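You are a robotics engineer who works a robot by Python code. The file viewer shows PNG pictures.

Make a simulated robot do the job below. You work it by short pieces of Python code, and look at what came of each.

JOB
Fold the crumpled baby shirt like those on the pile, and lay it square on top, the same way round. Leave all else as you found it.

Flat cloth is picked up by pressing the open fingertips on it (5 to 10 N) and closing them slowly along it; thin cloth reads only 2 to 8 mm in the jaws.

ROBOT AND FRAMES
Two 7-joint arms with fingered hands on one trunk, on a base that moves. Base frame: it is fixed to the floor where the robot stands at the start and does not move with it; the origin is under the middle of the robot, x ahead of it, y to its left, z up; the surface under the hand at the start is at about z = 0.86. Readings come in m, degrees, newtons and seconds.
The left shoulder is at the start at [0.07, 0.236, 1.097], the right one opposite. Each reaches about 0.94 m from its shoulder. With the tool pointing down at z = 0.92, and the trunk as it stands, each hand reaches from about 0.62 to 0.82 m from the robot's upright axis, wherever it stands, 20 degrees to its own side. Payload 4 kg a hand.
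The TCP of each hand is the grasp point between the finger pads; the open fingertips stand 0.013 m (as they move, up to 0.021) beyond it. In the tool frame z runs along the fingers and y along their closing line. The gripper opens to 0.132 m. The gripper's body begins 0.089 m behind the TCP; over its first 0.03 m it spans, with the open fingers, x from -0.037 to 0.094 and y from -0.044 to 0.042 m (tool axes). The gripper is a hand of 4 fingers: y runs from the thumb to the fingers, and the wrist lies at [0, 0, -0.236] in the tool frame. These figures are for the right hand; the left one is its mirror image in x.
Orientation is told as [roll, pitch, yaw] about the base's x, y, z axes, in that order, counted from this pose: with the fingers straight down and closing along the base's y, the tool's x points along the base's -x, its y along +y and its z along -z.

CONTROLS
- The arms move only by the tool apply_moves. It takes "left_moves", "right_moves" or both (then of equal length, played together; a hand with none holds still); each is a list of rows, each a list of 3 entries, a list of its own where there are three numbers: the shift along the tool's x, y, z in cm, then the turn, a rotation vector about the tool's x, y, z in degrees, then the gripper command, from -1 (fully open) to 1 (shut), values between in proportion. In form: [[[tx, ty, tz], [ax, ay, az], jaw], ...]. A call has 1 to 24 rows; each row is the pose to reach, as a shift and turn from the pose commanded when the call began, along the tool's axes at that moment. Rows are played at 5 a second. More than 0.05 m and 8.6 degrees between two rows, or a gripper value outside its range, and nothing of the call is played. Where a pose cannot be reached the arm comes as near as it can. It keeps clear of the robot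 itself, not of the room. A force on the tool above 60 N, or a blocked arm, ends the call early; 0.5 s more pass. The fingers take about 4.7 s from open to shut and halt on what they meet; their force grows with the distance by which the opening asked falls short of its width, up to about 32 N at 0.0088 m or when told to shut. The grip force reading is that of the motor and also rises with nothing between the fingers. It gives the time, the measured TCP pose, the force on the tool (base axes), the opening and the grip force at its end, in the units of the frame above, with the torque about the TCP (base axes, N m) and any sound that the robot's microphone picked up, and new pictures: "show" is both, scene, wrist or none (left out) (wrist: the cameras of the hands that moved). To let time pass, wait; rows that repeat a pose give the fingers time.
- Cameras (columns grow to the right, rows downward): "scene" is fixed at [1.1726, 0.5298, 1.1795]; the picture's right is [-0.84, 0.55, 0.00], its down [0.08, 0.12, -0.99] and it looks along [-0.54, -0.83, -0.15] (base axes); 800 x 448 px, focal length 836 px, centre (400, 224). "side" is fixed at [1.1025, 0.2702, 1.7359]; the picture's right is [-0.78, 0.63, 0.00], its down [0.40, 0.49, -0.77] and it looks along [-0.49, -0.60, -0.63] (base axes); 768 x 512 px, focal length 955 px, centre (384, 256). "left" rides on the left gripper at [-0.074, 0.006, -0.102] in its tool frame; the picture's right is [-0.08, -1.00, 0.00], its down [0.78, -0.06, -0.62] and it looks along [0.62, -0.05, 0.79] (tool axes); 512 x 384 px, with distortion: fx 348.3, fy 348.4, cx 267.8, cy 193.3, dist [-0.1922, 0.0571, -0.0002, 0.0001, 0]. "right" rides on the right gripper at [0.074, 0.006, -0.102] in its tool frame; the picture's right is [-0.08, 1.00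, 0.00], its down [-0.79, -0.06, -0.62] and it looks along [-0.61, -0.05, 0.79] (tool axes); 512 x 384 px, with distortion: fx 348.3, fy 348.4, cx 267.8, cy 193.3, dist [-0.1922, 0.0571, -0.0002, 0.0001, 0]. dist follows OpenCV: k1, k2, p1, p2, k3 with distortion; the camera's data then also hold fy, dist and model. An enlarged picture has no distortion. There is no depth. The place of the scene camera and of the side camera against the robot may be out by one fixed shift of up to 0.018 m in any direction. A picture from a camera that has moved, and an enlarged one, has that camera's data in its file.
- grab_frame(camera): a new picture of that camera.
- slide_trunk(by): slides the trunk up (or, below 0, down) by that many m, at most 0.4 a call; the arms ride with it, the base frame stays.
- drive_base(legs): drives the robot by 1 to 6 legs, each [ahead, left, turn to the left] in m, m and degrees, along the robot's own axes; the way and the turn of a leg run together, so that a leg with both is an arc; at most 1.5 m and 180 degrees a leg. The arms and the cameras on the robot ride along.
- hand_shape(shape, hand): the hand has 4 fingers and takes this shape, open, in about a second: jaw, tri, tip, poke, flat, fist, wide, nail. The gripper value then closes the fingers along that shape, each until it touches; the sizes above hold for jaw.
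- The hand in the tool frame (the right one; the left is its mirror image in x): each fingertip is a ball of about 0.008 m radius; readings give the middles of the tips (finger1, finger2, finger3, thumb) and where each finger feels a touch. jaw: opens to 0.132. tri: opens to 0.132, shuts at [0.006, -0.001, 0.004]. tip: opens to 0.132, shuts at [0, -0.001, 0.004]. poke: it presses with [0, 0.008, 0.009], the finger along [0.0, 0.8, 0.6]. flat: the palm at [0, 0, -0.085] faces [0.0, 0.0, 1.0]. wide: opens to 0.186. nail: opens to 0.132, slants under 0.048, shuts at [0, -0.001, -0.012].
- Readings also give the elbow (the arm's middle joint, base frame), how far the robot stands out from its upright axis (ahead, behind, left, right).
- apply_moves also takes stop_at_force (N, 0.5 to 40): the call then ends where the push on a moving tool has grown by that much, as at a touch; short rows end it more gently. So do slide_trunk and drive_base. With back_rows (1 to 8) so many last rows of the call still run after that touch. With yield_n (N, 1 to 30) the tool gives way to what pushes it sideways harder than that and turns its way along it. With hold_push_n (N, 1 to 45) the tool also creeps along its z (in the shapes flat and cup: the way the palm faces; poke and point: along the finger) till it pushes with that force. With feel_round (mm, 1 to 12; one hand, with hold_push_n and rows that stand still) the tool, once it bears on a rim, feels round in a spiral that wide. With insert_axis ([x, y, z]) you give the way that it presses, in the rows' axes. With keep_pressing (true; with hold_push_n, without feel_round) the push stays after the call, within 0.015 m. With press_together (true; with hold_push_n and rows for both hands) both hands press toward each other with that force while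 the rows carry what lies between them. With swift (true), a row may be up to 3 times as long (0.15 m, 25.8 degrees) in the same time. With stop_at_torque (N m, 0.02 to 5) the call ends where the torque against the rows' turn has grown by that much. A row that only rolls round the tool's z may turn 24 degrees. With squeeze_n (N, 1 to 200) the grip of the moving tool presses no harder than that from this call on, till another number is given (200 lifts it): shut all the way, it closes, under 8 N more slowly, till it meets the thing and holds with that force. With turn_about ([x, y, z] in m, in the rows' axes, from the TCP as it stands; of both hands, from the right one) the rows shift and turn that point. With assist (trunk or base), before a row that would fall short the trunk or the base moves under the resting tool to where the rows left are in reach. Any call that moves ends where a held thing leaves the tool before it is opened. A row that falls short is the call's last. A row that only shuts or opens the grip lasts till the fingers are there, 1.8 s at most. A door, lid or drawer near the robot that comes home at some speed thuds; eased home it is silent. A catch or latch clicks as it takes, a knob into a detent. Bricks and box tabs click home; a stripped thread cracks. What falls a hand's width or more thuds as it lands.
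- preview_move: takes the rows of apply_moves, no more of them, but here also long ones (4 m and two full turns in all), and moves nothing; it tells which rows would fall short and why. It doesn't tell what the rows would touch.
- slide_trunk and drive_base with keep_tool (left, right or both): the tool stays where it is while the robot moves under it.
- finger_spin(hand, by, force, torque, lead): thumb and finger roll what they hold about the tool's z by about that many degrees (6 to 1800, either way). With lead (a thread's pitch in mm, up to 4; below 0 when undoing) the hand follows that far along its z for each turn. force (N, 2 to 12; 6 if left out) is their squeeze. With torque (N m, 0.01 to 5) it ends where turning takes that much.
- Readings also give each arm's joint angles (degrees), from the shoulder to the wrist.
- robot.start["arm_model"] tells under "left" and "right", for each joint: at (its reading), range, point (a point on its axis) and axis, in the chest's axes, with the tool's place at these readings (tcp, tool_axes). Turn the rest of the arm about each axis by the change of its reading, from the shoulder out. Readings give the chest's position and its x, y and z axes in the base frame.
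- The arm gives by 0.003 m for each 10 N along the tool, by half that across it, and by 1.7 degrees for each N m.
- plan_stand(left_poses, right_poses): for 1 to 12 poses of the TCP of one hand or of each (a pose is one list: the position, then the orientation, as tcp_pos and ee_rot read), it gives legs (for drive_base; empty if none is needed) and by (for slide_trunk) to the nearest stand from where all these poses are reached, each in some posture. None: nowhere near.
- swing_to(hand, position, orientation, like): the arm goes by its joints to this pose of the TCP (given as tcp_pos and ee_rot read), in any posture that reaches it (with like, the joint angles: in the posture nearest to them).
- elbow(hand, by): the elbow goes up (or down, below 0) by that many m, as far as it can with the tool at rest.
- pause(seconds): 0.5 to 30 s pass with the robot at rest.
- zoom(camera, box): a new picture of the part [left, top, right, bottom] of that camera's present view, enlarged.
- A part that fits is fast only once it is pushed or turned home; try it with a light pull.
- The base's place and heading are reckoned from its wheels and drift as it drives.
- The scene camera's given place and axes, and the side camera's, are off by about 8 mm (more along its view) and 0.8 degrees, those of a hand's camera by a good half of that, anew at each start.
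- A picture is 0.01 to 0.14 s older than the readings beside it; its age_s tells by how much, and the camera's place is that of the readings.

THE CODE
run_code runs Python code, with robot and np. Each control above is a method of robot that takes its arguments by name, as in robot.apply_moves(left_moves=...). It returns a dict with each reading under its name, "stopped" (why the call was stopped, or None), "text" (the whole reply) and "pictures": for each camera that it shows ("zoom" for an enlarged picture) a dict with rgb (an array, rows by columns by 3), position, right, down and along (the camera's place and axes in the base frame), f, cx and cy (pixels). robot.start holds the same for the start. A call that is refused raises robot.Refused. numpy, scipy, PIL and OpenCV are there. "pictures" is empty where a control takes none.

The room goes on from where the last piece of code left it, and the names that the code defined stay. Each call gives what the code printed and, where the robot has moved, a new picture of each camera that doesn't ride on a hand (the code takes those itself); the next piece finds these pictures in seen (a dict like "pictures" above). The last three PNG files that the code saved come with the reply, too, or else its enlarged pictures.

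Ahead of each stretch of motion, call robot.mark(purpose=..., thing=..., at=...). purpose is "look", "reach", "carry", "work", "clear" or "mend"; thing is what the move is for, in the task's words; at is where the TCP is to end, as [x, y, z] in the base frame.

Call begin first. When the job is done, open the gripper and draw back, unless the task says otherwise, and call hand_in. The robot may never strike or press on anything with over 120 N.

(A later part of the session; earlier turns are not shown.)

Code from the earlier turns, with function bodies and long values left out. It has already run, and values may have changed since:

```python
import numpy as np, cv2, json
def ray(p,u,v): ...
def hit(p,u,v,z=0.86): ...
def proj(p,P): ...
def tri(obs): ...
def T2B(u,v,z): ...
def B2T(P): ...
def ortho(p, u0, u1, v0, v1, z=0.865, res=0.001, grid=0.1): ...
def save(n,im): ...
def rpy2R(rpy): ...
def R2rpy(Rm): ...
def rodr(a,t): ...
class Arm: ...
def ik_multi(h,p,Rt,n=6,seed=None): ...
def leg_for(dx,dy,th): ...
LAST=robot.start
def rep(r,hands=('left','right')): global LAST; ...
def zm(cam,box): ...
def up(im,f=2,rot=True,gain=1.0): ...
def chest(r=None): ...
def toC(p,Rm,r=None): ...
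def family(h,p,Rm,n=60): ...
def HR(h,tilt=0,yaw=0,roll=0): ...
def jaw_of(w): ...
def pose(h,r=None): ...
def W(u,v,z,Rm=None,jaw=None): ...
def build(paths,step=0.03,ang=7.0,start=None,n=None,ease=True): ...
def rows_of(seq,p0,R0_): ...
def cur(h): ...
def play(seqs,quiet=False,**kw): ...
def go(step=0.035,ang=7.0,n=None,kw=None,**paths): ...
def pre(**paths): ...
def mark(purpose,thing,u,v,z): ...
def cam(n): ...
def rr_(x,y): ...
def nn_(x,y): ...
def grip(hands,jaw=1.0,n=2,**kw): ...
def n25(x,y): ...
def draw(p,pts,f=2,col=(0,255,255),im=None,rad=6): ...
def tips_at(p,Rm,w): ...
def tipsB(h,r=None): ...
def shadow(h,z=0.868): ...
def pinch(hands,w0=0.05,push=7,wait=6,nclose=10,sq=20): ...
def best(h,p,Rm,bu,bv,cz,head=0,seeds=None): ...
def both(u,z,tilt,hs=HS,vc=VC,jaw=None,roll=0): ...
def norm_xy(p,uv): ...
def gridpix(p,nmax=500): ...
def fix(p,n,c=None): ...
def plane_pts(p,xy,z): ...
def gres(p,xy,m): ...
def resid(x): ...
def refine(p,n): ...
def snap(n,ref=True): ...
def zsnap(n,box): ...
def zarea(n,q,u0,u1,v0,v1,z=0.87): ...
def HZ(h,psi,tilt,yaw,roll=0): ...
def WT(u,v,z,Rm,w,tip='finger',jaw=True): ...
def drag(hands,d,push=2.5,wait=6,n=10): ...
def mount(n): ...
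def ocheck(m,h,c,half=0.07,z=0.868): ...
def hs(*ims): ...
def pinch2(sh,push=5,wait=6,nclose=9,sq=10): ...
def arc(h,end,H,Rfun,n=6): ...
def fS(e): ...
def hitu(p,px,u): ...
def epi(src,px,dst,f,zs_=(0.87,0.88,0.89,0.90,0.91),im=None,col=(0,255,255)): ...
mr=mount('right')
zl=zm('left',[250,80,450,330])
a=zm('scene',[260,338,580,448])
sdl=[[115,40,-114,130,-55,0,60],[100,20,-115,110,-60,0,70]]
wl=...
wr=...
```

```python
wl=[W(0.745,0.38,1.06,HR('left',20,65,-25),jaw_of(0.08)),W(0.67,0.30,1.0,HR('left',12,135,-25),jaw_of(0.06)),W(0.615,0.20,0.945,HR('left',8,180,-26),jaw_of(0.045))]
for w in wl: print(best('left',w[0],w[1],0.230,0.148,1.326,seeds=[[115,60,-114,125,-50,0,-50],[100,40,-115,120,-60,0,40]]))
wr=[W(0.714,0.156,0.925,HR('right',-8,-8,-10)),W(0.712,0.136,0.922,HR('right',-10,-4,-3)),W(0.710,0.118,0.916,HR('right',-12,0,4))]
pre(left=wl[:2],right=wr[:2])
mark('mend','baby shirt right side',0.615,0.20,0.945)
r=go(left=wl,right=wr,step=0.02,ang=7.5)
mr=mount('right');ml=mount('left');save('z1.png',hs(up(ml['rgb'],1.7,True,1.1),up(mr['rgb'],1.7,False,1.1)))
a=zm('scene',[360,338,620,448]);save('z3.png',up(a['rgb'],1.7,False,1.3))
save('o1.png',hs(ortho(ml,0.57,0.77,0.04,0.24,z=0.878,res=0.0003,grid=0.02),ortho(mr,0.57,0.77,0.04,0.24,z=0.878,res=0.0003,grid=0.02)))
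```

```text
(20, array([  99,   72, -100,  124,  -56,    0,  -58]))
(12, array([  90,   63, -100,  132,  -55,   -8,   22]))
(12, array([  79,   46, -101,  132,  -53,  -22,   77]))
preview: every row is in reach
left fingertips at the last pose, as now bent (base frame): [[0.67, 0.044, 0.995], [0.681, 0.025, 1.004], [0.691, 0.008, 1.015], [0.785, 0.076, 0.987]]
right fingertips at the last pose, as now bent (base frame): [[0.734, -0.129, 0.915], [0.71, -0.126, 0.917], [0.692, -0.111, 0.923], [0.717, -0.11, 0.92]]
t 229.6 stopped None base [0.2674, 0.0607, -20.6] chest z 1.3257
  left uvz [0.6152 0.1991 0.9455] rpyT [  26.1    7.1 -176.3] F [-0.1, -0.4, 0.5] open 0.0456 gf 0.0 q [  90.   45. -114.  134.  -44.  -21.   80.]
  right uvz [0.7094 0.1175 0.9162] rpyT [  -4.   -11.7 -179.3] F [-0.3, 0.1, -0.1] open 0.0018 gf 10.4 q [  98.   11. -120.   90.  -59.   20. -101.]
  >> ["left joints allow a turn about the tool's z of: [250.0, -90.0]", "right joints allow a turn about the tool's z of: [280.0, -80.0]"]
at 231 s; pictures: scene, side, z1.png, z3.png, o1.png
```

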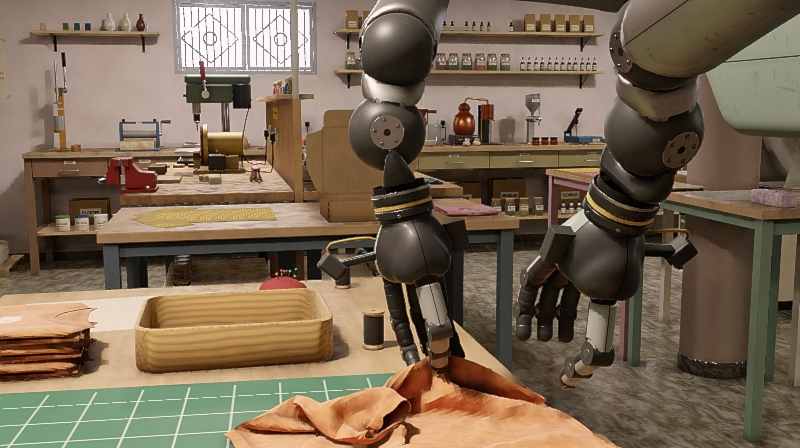

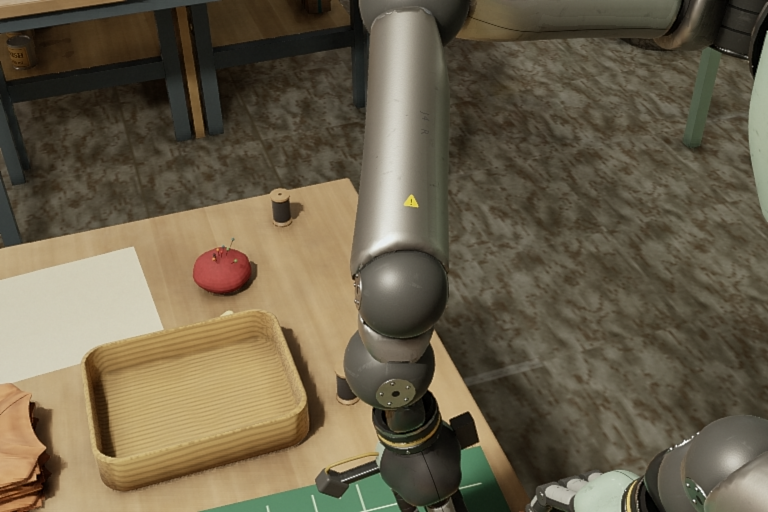

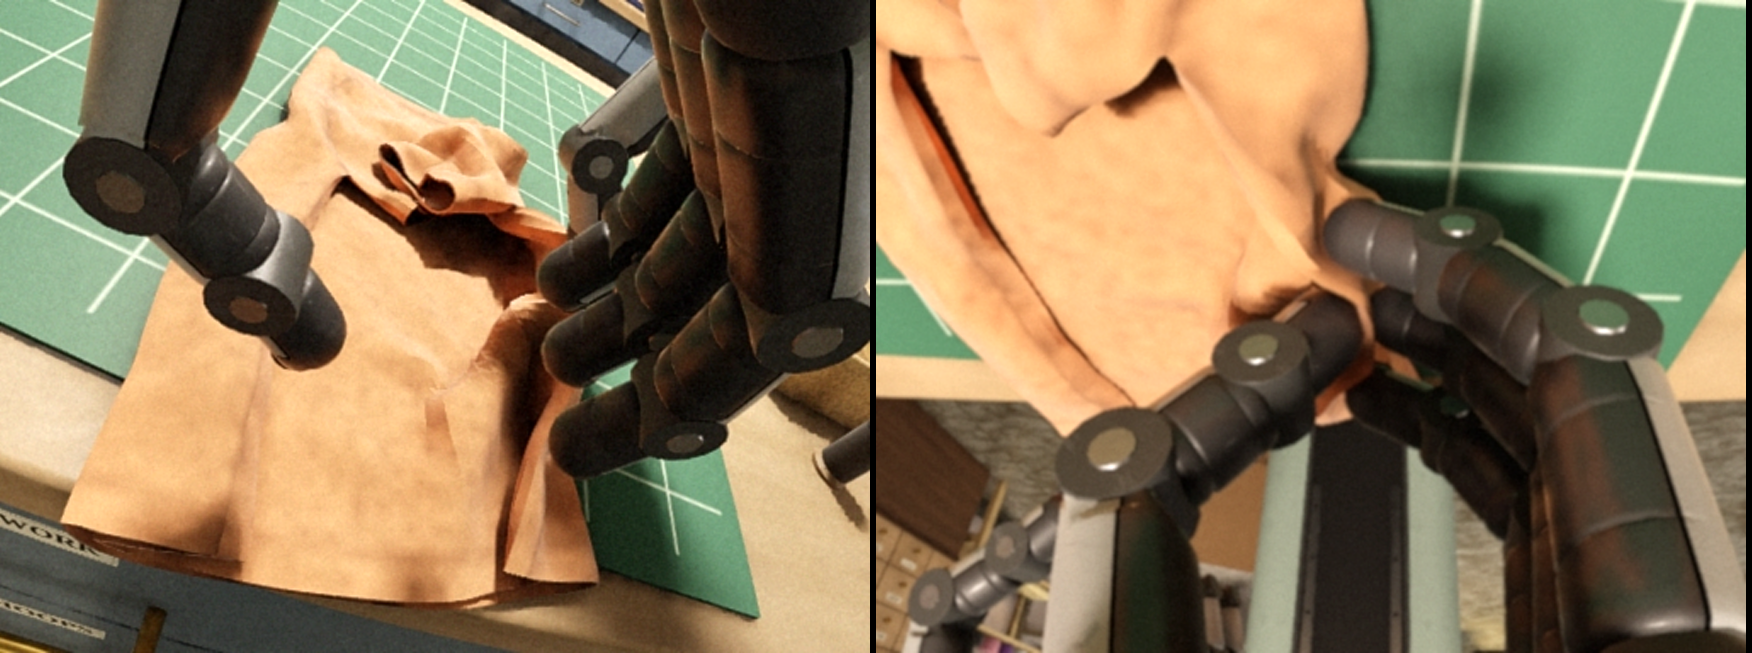

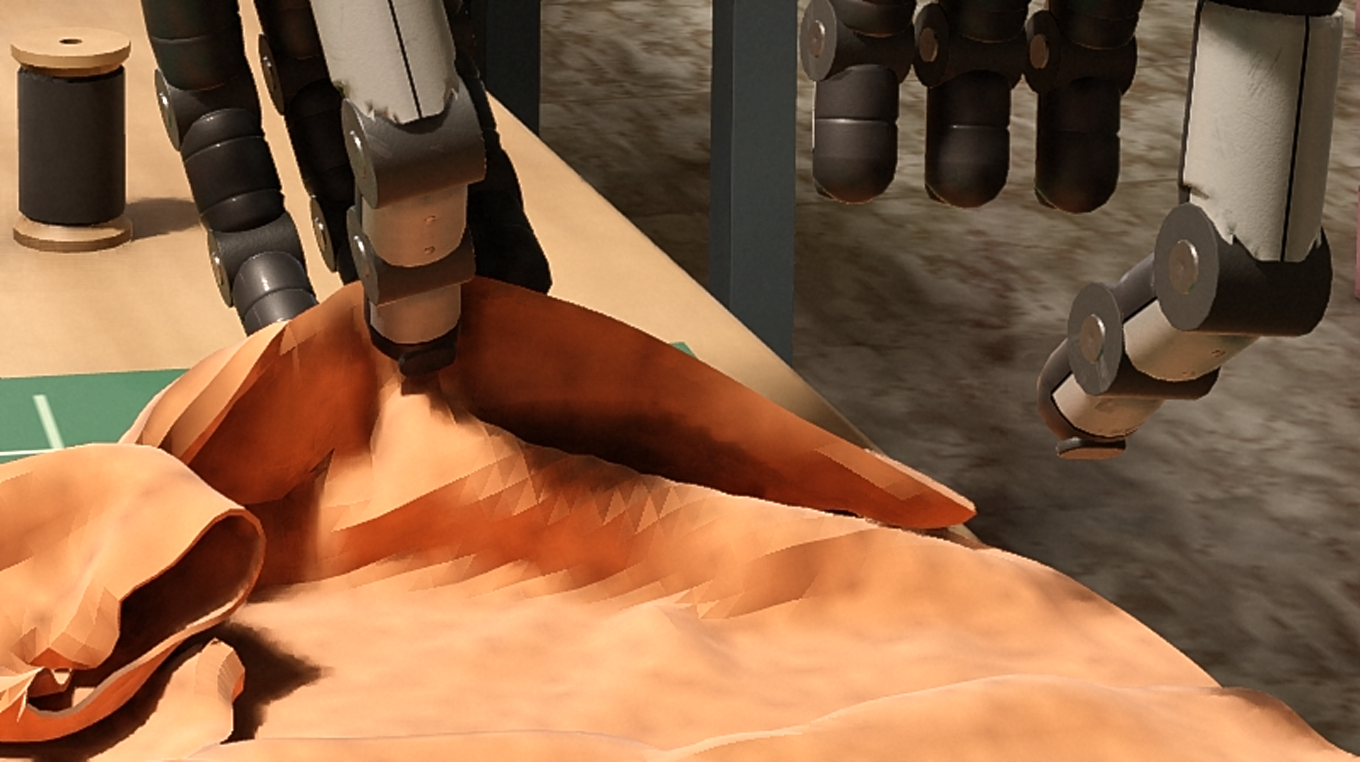

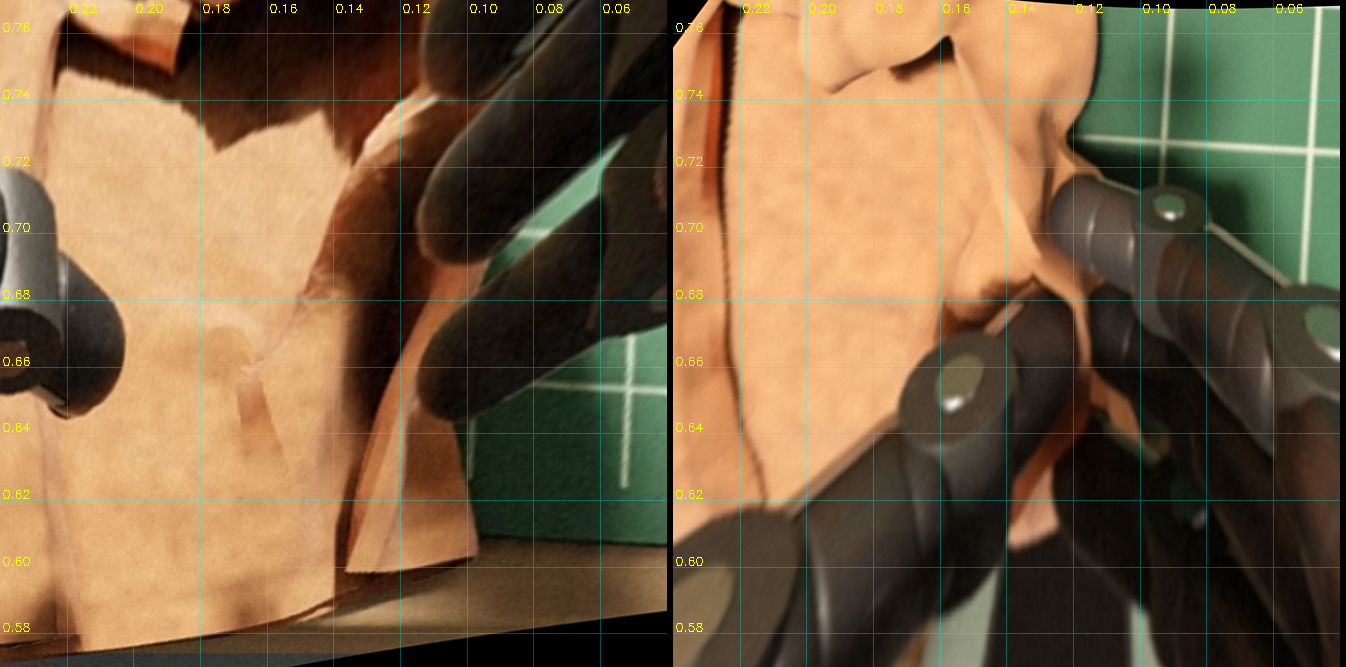

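```python
a=fix(zm('scene',[360,338,620,448]),'scene')
def unrot(x,y,f=1.7): return (511-((x+.5)/f-.5),383-((y+.5)/f-.5))
X,e=tri([(a,975/1.7,514/1.7),(ml,*unrot(505,571)),(mr,(1317-876)/1.7,424/1.7)]);print(B2T(X),e)
sp=[(900/1.7,470/1.7),(800/1.7,417/1.7),(700/1.7,362/1.7),(800/1.7,510/1.7)]
zl=fix(zm('left',[100,0,300,200]),'left')
save('z1.png',epi(a,sp,zl,2.2))
for x,y in sp: print([np.round(B2T(hit(a,x,y,z)),3).tolist() for z in (0.88,0.89,0.90,0.91)])
```

```text
[0.601  0.1371 0.8741] [0.00227347767910383, 0.003324579824515594, 0.002629049381485579]
[[0.615, 0.131, 0.88], [0.626, 0.158, 0.89], [0.636, 0.184, 0.9], [0.647, 0.211, 0.91]]
[[0.624, 0.097, 0.88], [0.634, 0.124, 0.89], [0.644, 0.152, 0.9], [0.654, 0.18, 0.91]]
[[0.632, 0.058, 0.88], [0.642, 0.088, 0.89], [0.652, 0.117, 0.9], [0.662, 0.146, 0.91]]
[[0.642, 0.148, 0.88], [0.652, 0.174, 0.89], [0.661, 0.2, 0.9], [0.671, 0.226, 0.91]]
at 232 s; pictures: z1.png
```

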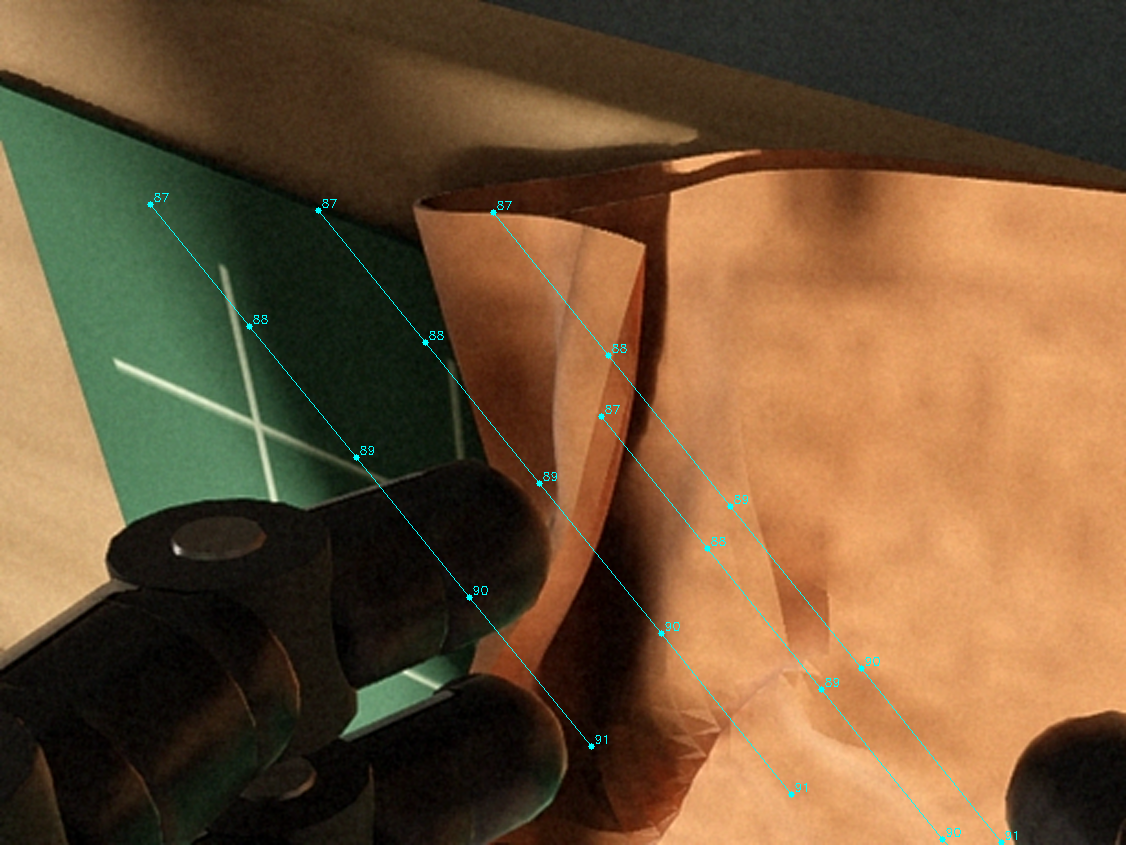

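```python
RG=HR('left',11,180,-24);wg=0.034
wl=[WT(0.626,0.185,0.902,RG,0.04,'thumb'),WT(0.631,0.156,0.885,RG,wg,'thumb'),WT(0.631,0.138,0.8815,RG,wg,'thumb')]
pre(left=wl)
mark('reach','baby shirt right side',*B2T(wl[-1][0]))
r=go(left=wl,step=0.008)
mr=mount('right');ml=mount('left');save('z1.png',hs(up(ml['rgb'],1.7,True,1.2),up(mr['rgb'],1.7,False,1.1)))
a=zm('scene',[400,338,600,448]);save('z3.png',up(a['rgb'],1.5,False,1.3))
print(B2T(tipsB('left')),B2T(tipsB('right')))
```

```text
preview: every row is in reach
left fingertips at the last pose, as now bent (base frame): [[0.601, -0.129, 0.898], [0.623, -0.135, 0.902], [0.644, -0.141, 0.906], [0.642, -0.08, 0.878]]
t 235.9 stopped None base [0.2674, 0.0607, -20.6] chest z 1.3266
  left uvz [0.6304 0.1167 0.8943] rpyT [  24.4   10.  -175.4] F [0.0, -0.4, 0.5] open 0.0345 gf 0.1 q [  83.   26. -113.  122.  -44.  -31.   85.]
  >> ["left joints allow a turn about the tool's z of: [270.0, -90.0]"]
[[0.6087 0.0897 0.8964]
 [0.6315 0.0913 0.9011]
 [0.654  0.0935 0.9041]
 [0.632  0.1392 0.8808]] [[0.7303 0.1136 0.907 ]
 [0.7087 0.1064 0.9093]
 [0.6862 0.1111 0.918 ]
 [0.7096 0.1235 0.9149]]
at 236 s; pictures: scene, side, z1.png, z3.png
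```

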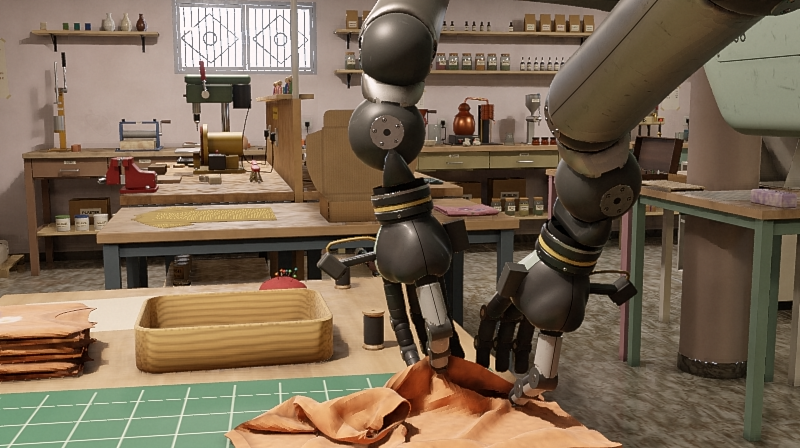

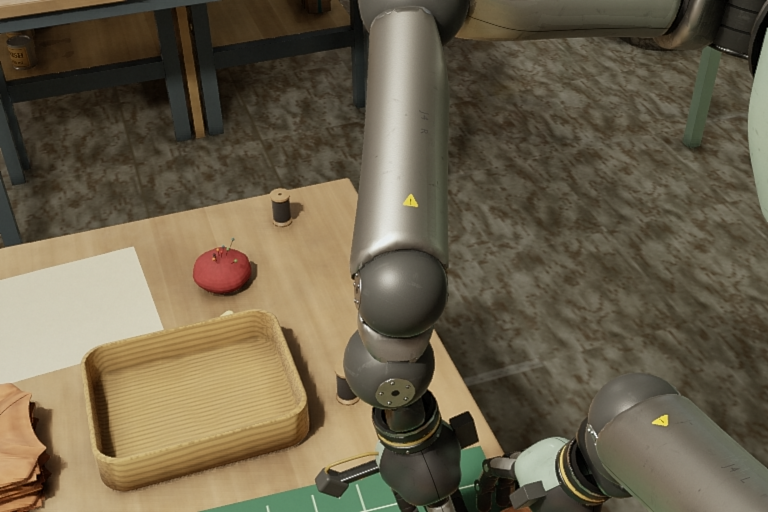

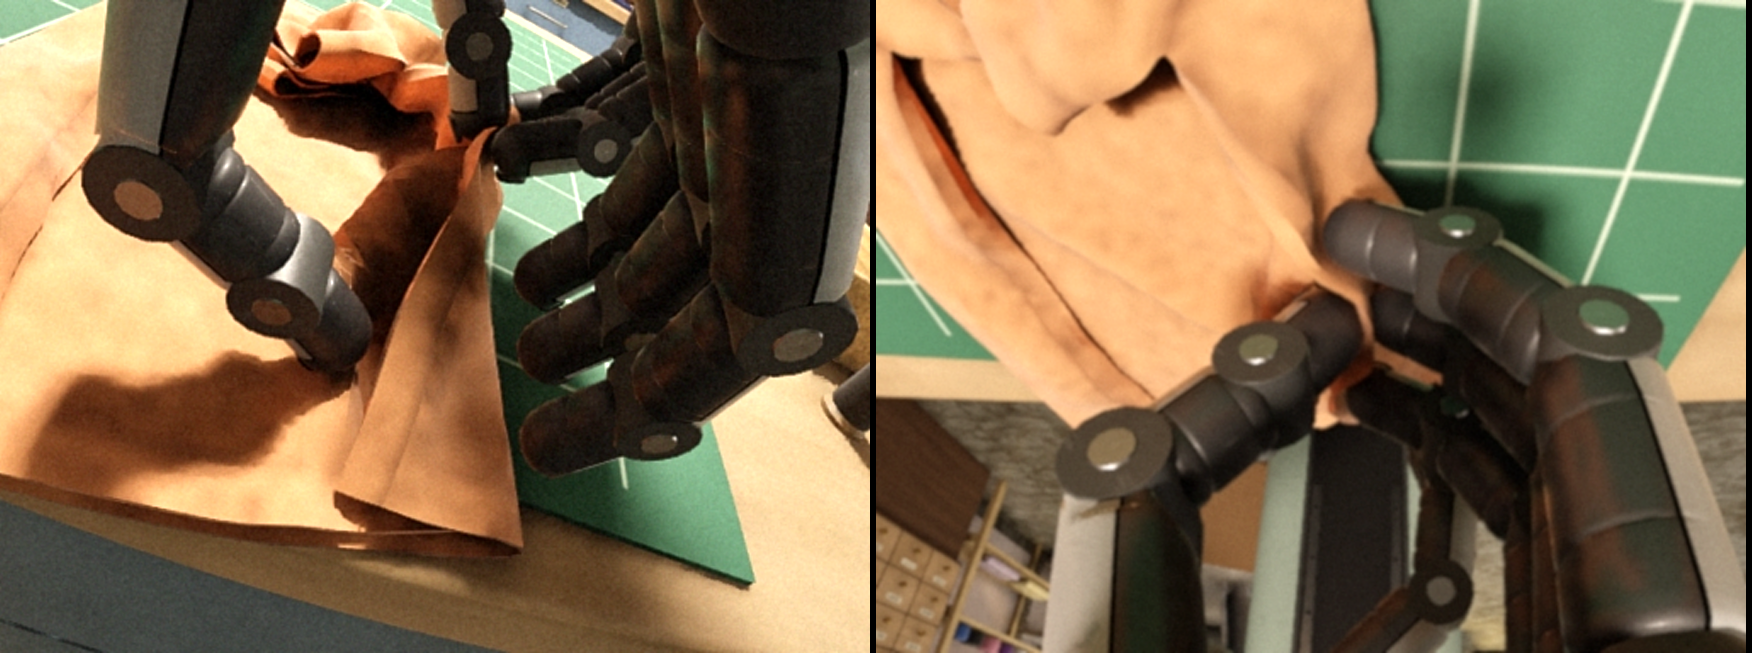

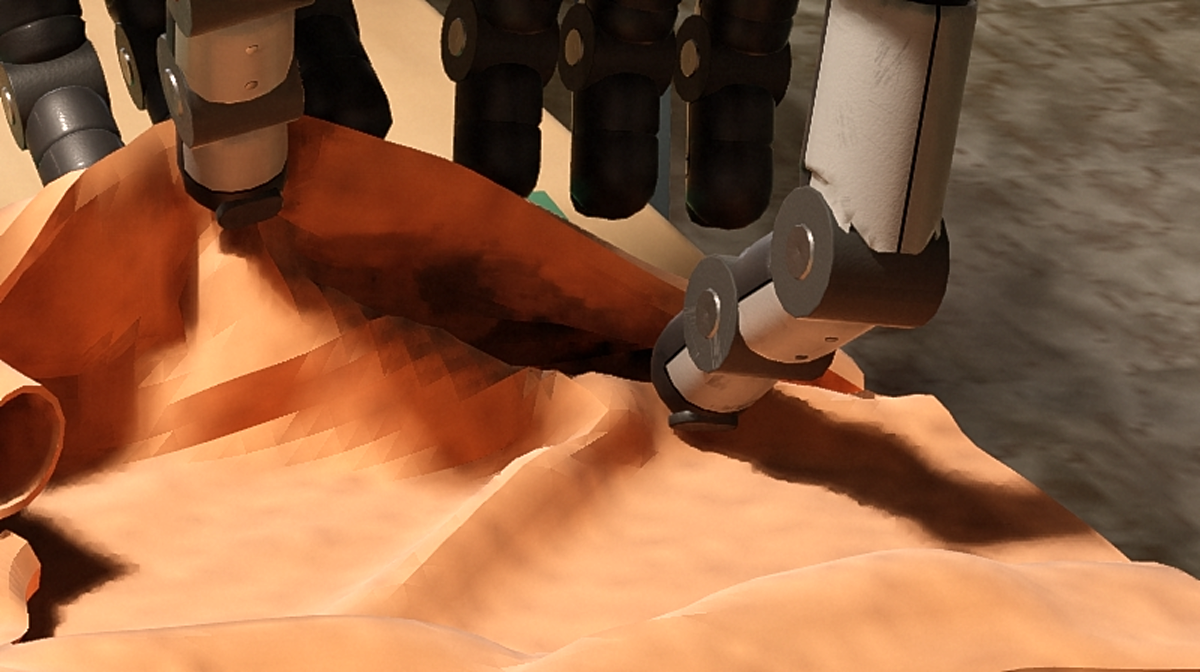

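```python
wl=[WT(0.631,0.134,0.884,RG,wg,'thumb'),WT(0.631,0.129,0.8845,RG,0.02,'thumb'),WT(0.631,0.128,0.885,RG,0.0,'thumb')]
mark('work','baby shirt right side',*B2T(wl[-1][0]))
r=go(left=wl,n=10)
r=grip(['left'],1.0,1)
mr=mount('right');ml=mount('left');save('z1.png',hs(up(ml['rgb'],1.7,True,1.3),up(mr['rgb'],1.7,False,1.1)))
a=zm('scene',[400,338,600,448]);save('z3.png',up(a['rgb'],1.5,False,1.3))
print(B2T(tipsB('left')))
```

```text
t 239.0 stopped None base [0.2674, 0.0607, -20.6] chest z 1.3266
  left uvz [0.63   0.1208 0.8911] rpyT [  24.4   10.  -175.4] F [0.1, -0.4, 0.5] open 0.0036 gf 0.0 q [  82.   27. -114.  122.  -43.  -31.   84.]
  >> ["left joints allow a turn about the tool's z of: [270.0, -100.0]"]
t 239.8 stopped None base [0.2674, 0.0607, -20.6] chest z 1.3266
  left uvz [0.6301 0.1207 0.8912] rpyT [  24.4   10.  -175.4] F [0.1, -0.7, 0.6] open 0.0 gf 10.5 q [  82.   27. -114.  122.  -43.  -31.   84.]
[[0.6087 0.1178 0.8823]
 [0.6312 0.1111 0.8883]
 [0.6539 0.1205 0.8904]
 [0.6318 0.127  0.8834]]
at 241 s; pictures: scene, side, z1.png, z3.png
```

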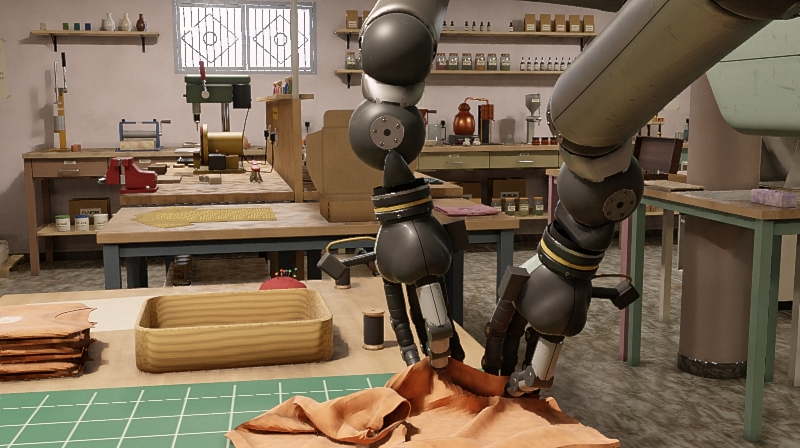

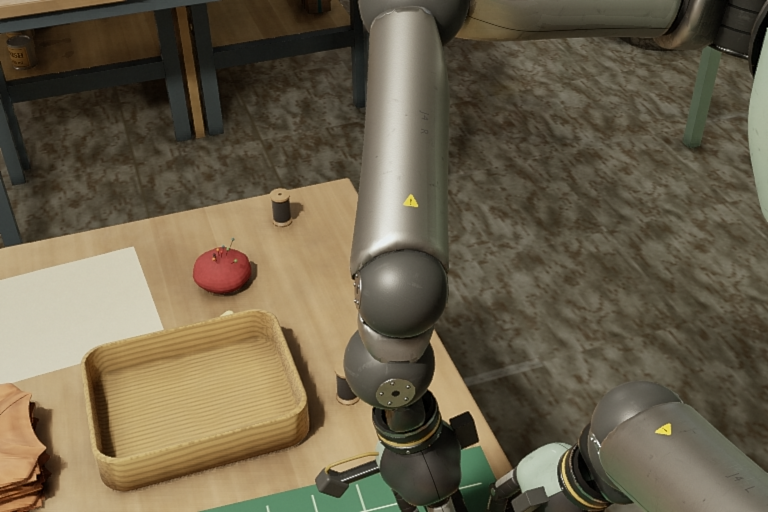

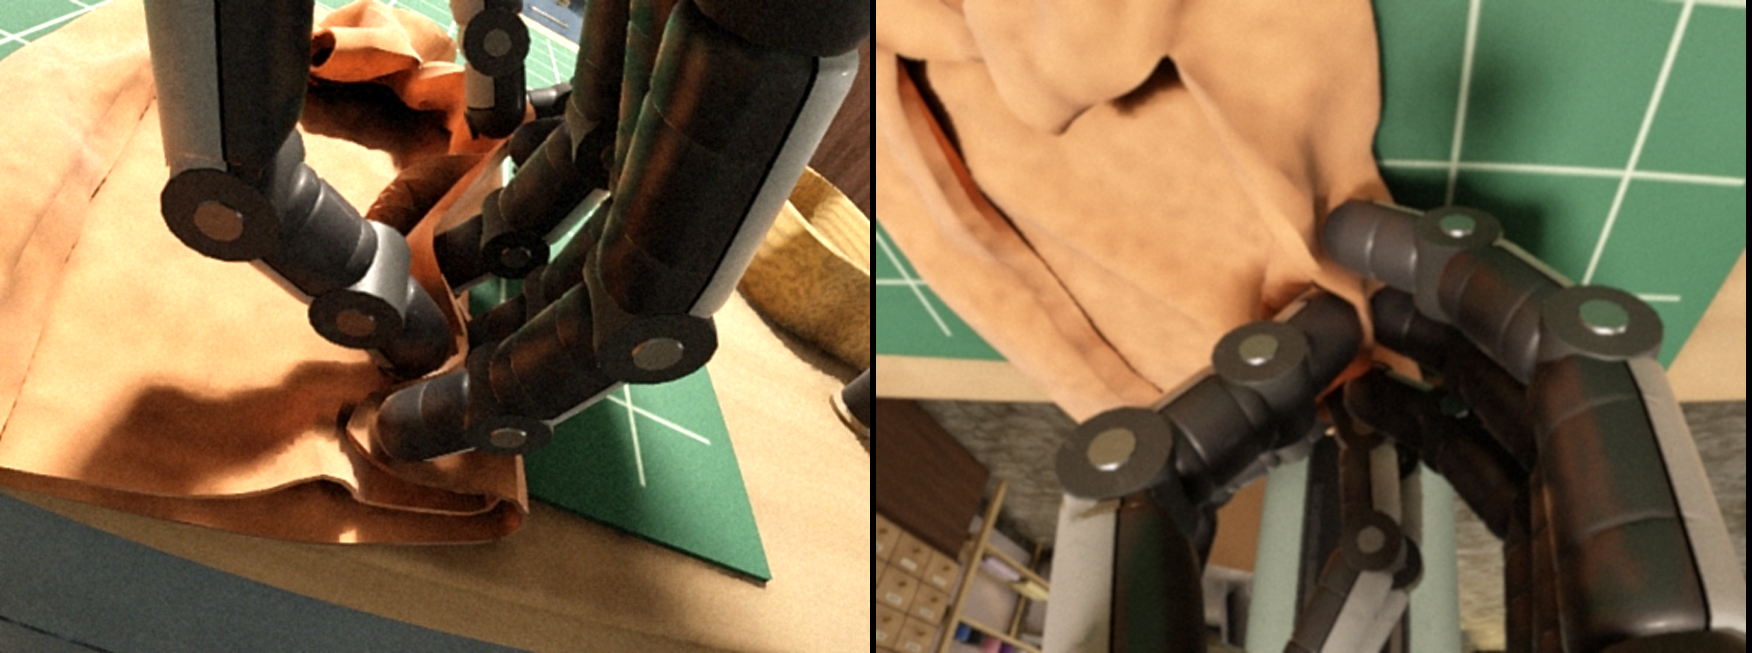

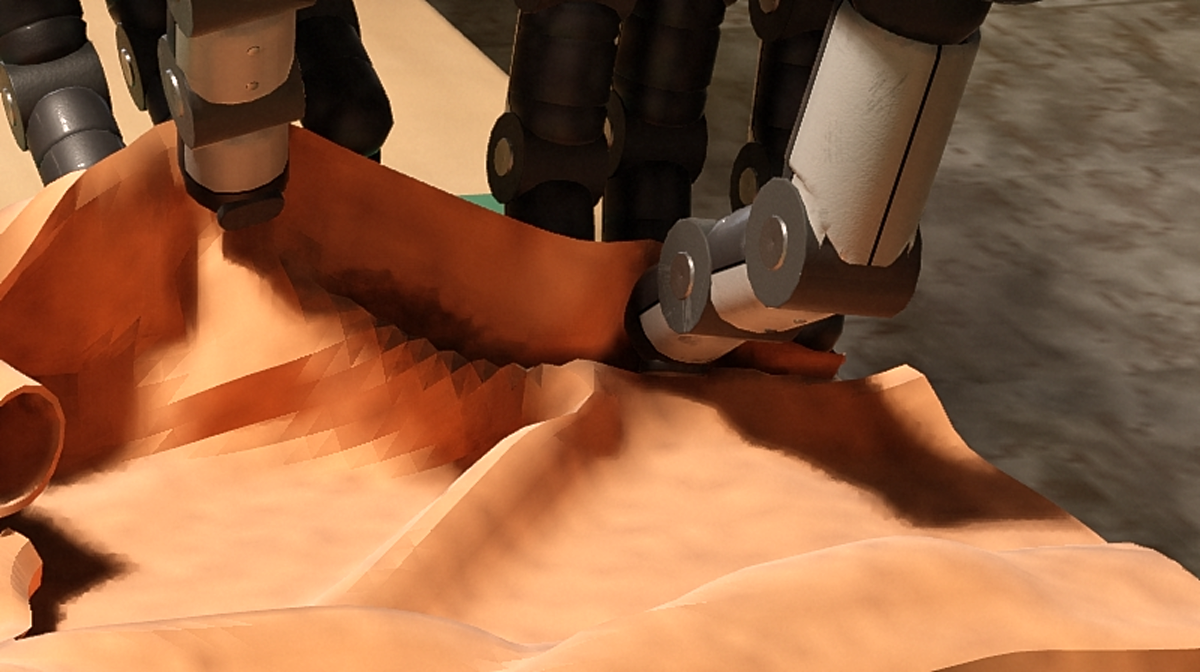

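```python
wl=[W(0.626,0.112,0.897,HR('left',9,180,-24)),W(0.621,0.094,0.894,HR('left',7,180,-24))]
wr=[W(0.707,0.107,0.908,HR('right',-10,0,2)),W(0.704,0.094,0.897,HR('right',-8,0,0))]
l2=[W(0.62,0.12,0.896,HR('left',7,180,-26)),W(0.62,0.145,0.897,HR('left',7,180,-29)),W(0.62,0.168,0.893,HR('left',7,180,-32))]
r2=[W(0.703,0.12,0.899,HR('right',-8,0,-6)),W(0.703,0.145,0.899,HR('right',-8,0,-12)),W(0.703,0.168,0.895,HR('right',-8,0,-14))]
pre(left=wl+l2,right=wr+r2)
mark('mend','baby shirt right side',0.621,0.094,0.894)
r=go(left=wl,right=wr,step=0.005,ang=4)
mr=mount('right');ml=mount('left');save('z1.png',hs(up(ml['rgb'],1.7,True,1.3),up(mr['rgb'],1.7,False,1.1)))
a=zm('scene',[360,338,620,448]);save('z3.png',up(a['rgb'],1.5,False,1.3))
```

```text
preview: every row is in reach
left fingertips at the last pose, as now bent (base frame): [[0.62, -0.045, 0.885], [0.637, -0.066, 0.892], [0.663, -0.062, 0.89], [0.642, -0.051, 0.886]]
right fingertips at the last pose, as now bent (base frame): [[0.738, -0.095, 0.889], [0.714, -0.093, 0.892], [0.695, -0.078, 0.897], [0.72, -0.077, 0.892]]
t 242.7 stopped None base [0.2674, 0.0607, -20.6] chest z 1.3259
  left uvz [0.6218 0.0944 0.8938] rpyT [  24.     6.7 -177.4] F [0.5, -0.6, 0.5] open 0.0 gf 10.0 q [  83.   22. -112.  119.  -46.  -26.   87.]
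  right uvz [0.7045 0.0936 0.8971] rpyT [  -0.2   -8.1 -179.8] F [-0.3, 0.4, -0.1] open 0.0018 gf 9.8 q [  98.   11. -123.   94.  -60.   13.  -99.]
  >> ["left joints allow a turn about the tool's z of: [270.0, -90.0]", "right joints allow a turn about the tool's z of: [280.0, -80.0]"]
at 243 s; pictures: scene, side, z1.png, z3.png
```

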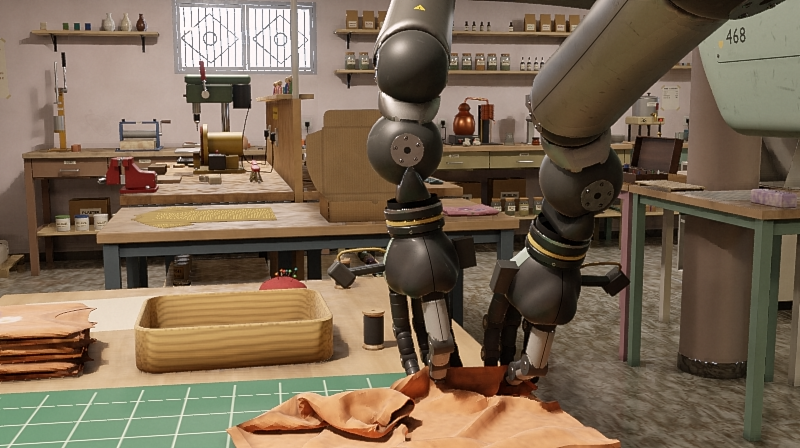

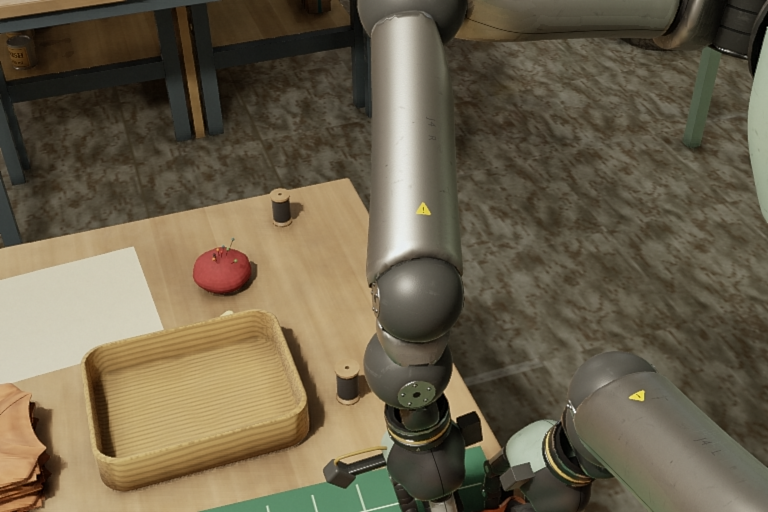

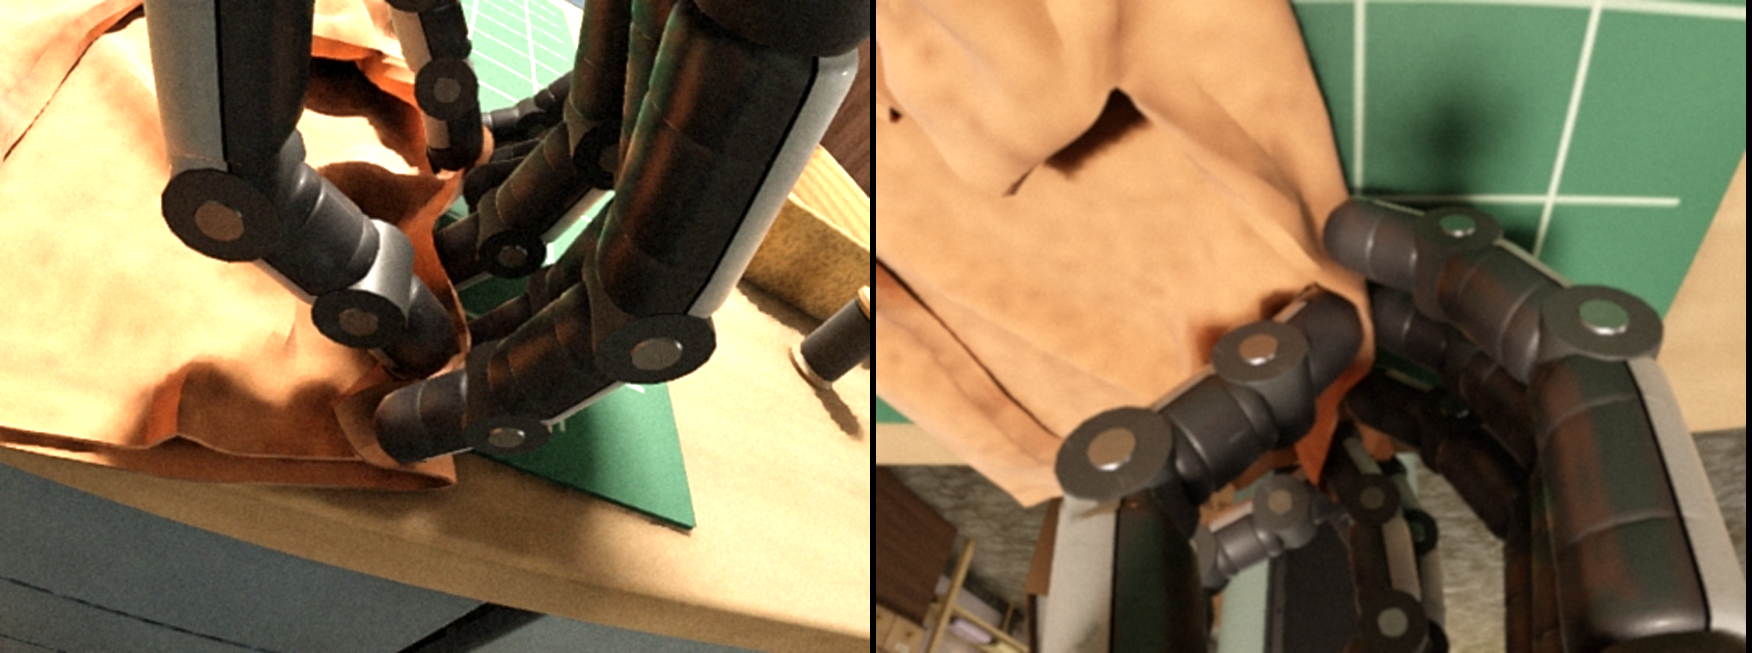

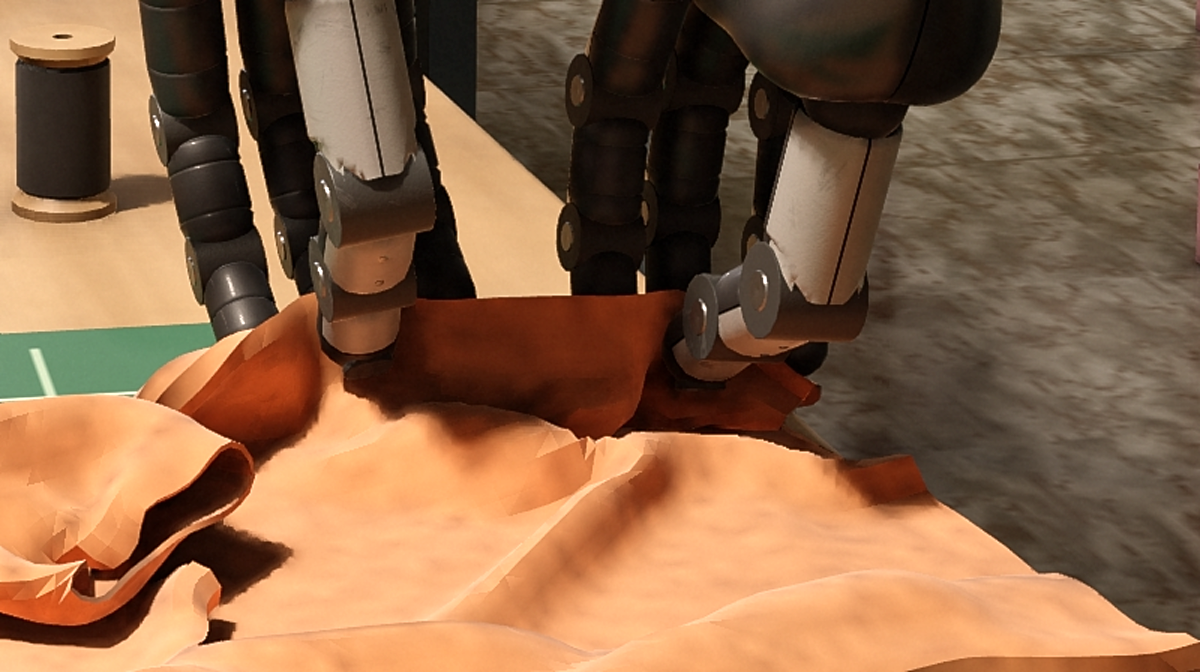

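```python
wl=[W(0.620,0.080,0.892,HR('left',7,180,-24))]
wr=[W(0.704,0.084,0.892,HR('right',-8,0,-3))]
mark('mend','baby shirt right side',0.620,0.080,0.892)
r=go(left=wl,right=wr,step=0.005,ang=4)
a0=zm('scene',[360,338,620,448]);m0=mount('left')
l2=[W(0.62,0.105,0.895,HR('left',7,180,-26)),W(0.62,0.132,0.897,HR('left',7,180,-28))]
r2=[W(0.703,0.107,0.896,HR('right',-8,0,-8)),W(0.703,0.132,0.898,HR('right',-8,0,-13))]
mark('work','baby shirt right side',0.62,0.132,0.897)
r=go(left=l2,right=r2,step=0.006,ang=4)
mr=mount('right');ml=mount('left');save('z1.png',hs(up(m0['rgb'],1.2,True,1.3),up(ml['rgb'],1.2,True,1.3),up(mr['rgb'],1.2,False,1.1)))
a=zm('scene',[360,338,620,448]);save('z3.png',hs(up(a0['rgb'],1.15,False,1.3),up(a['rgb'],1.15,False,1.3)))
```

```text
t 244.6 stopped None base [0.2674, 0.0607, -20.6] chest z 1.3259
  left uvz [0.6192 0.0798 0.8925] rpyT [  24.4    6.  -177.4] F [0.6, -0.6, 0.4] open 0.0 gf 10.7 q [  82.   20. -111.  118.  -46.  -25.   88.]
  right uvz [0.7039 0.0854 0.892 ] rpyT [  3.3  -8.2 179.7] F [-0.2, 0.4, 0.0] open 0.0018 gf 10.2 q [  97.    9. -124.   92.  -62.   13.  -98.]
  >> ["left joints allow a turn about the tool's z of: [280.0, -90.0]", "right joints allow a turn about the tool's z of: [280.0, -80.0]"]
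t 247.7 stopped None base [0.2674, 0.0607, -20.6] chest z 1.3259
  left uvz [0.6194 0.1327 0.897 ] rpyT [  28.     6.2 -176.6] F [0.9, -1.2, 0.5] open 0.0 gf 9.6 q [  82.   33. -114.  124.  -39.  -25.   78.]
  right uvz [0.7036 0.1323 0.8984] rpyT [ 12.8  -7.4 177.9] F [-0.7, 0.9, -0.2] open 0.0018 gf 10.0 q [  97.   -6. -124.   81.  -70.   19.  -94.]
  >> ["left joints allow a turn about the tool's z of: [260.0, -100.0]", "right joints allow a turn about the tool's z of: [270.0, -90.0]"]
at 248 s; pictures: scene, side, z1.png, z3.png
```

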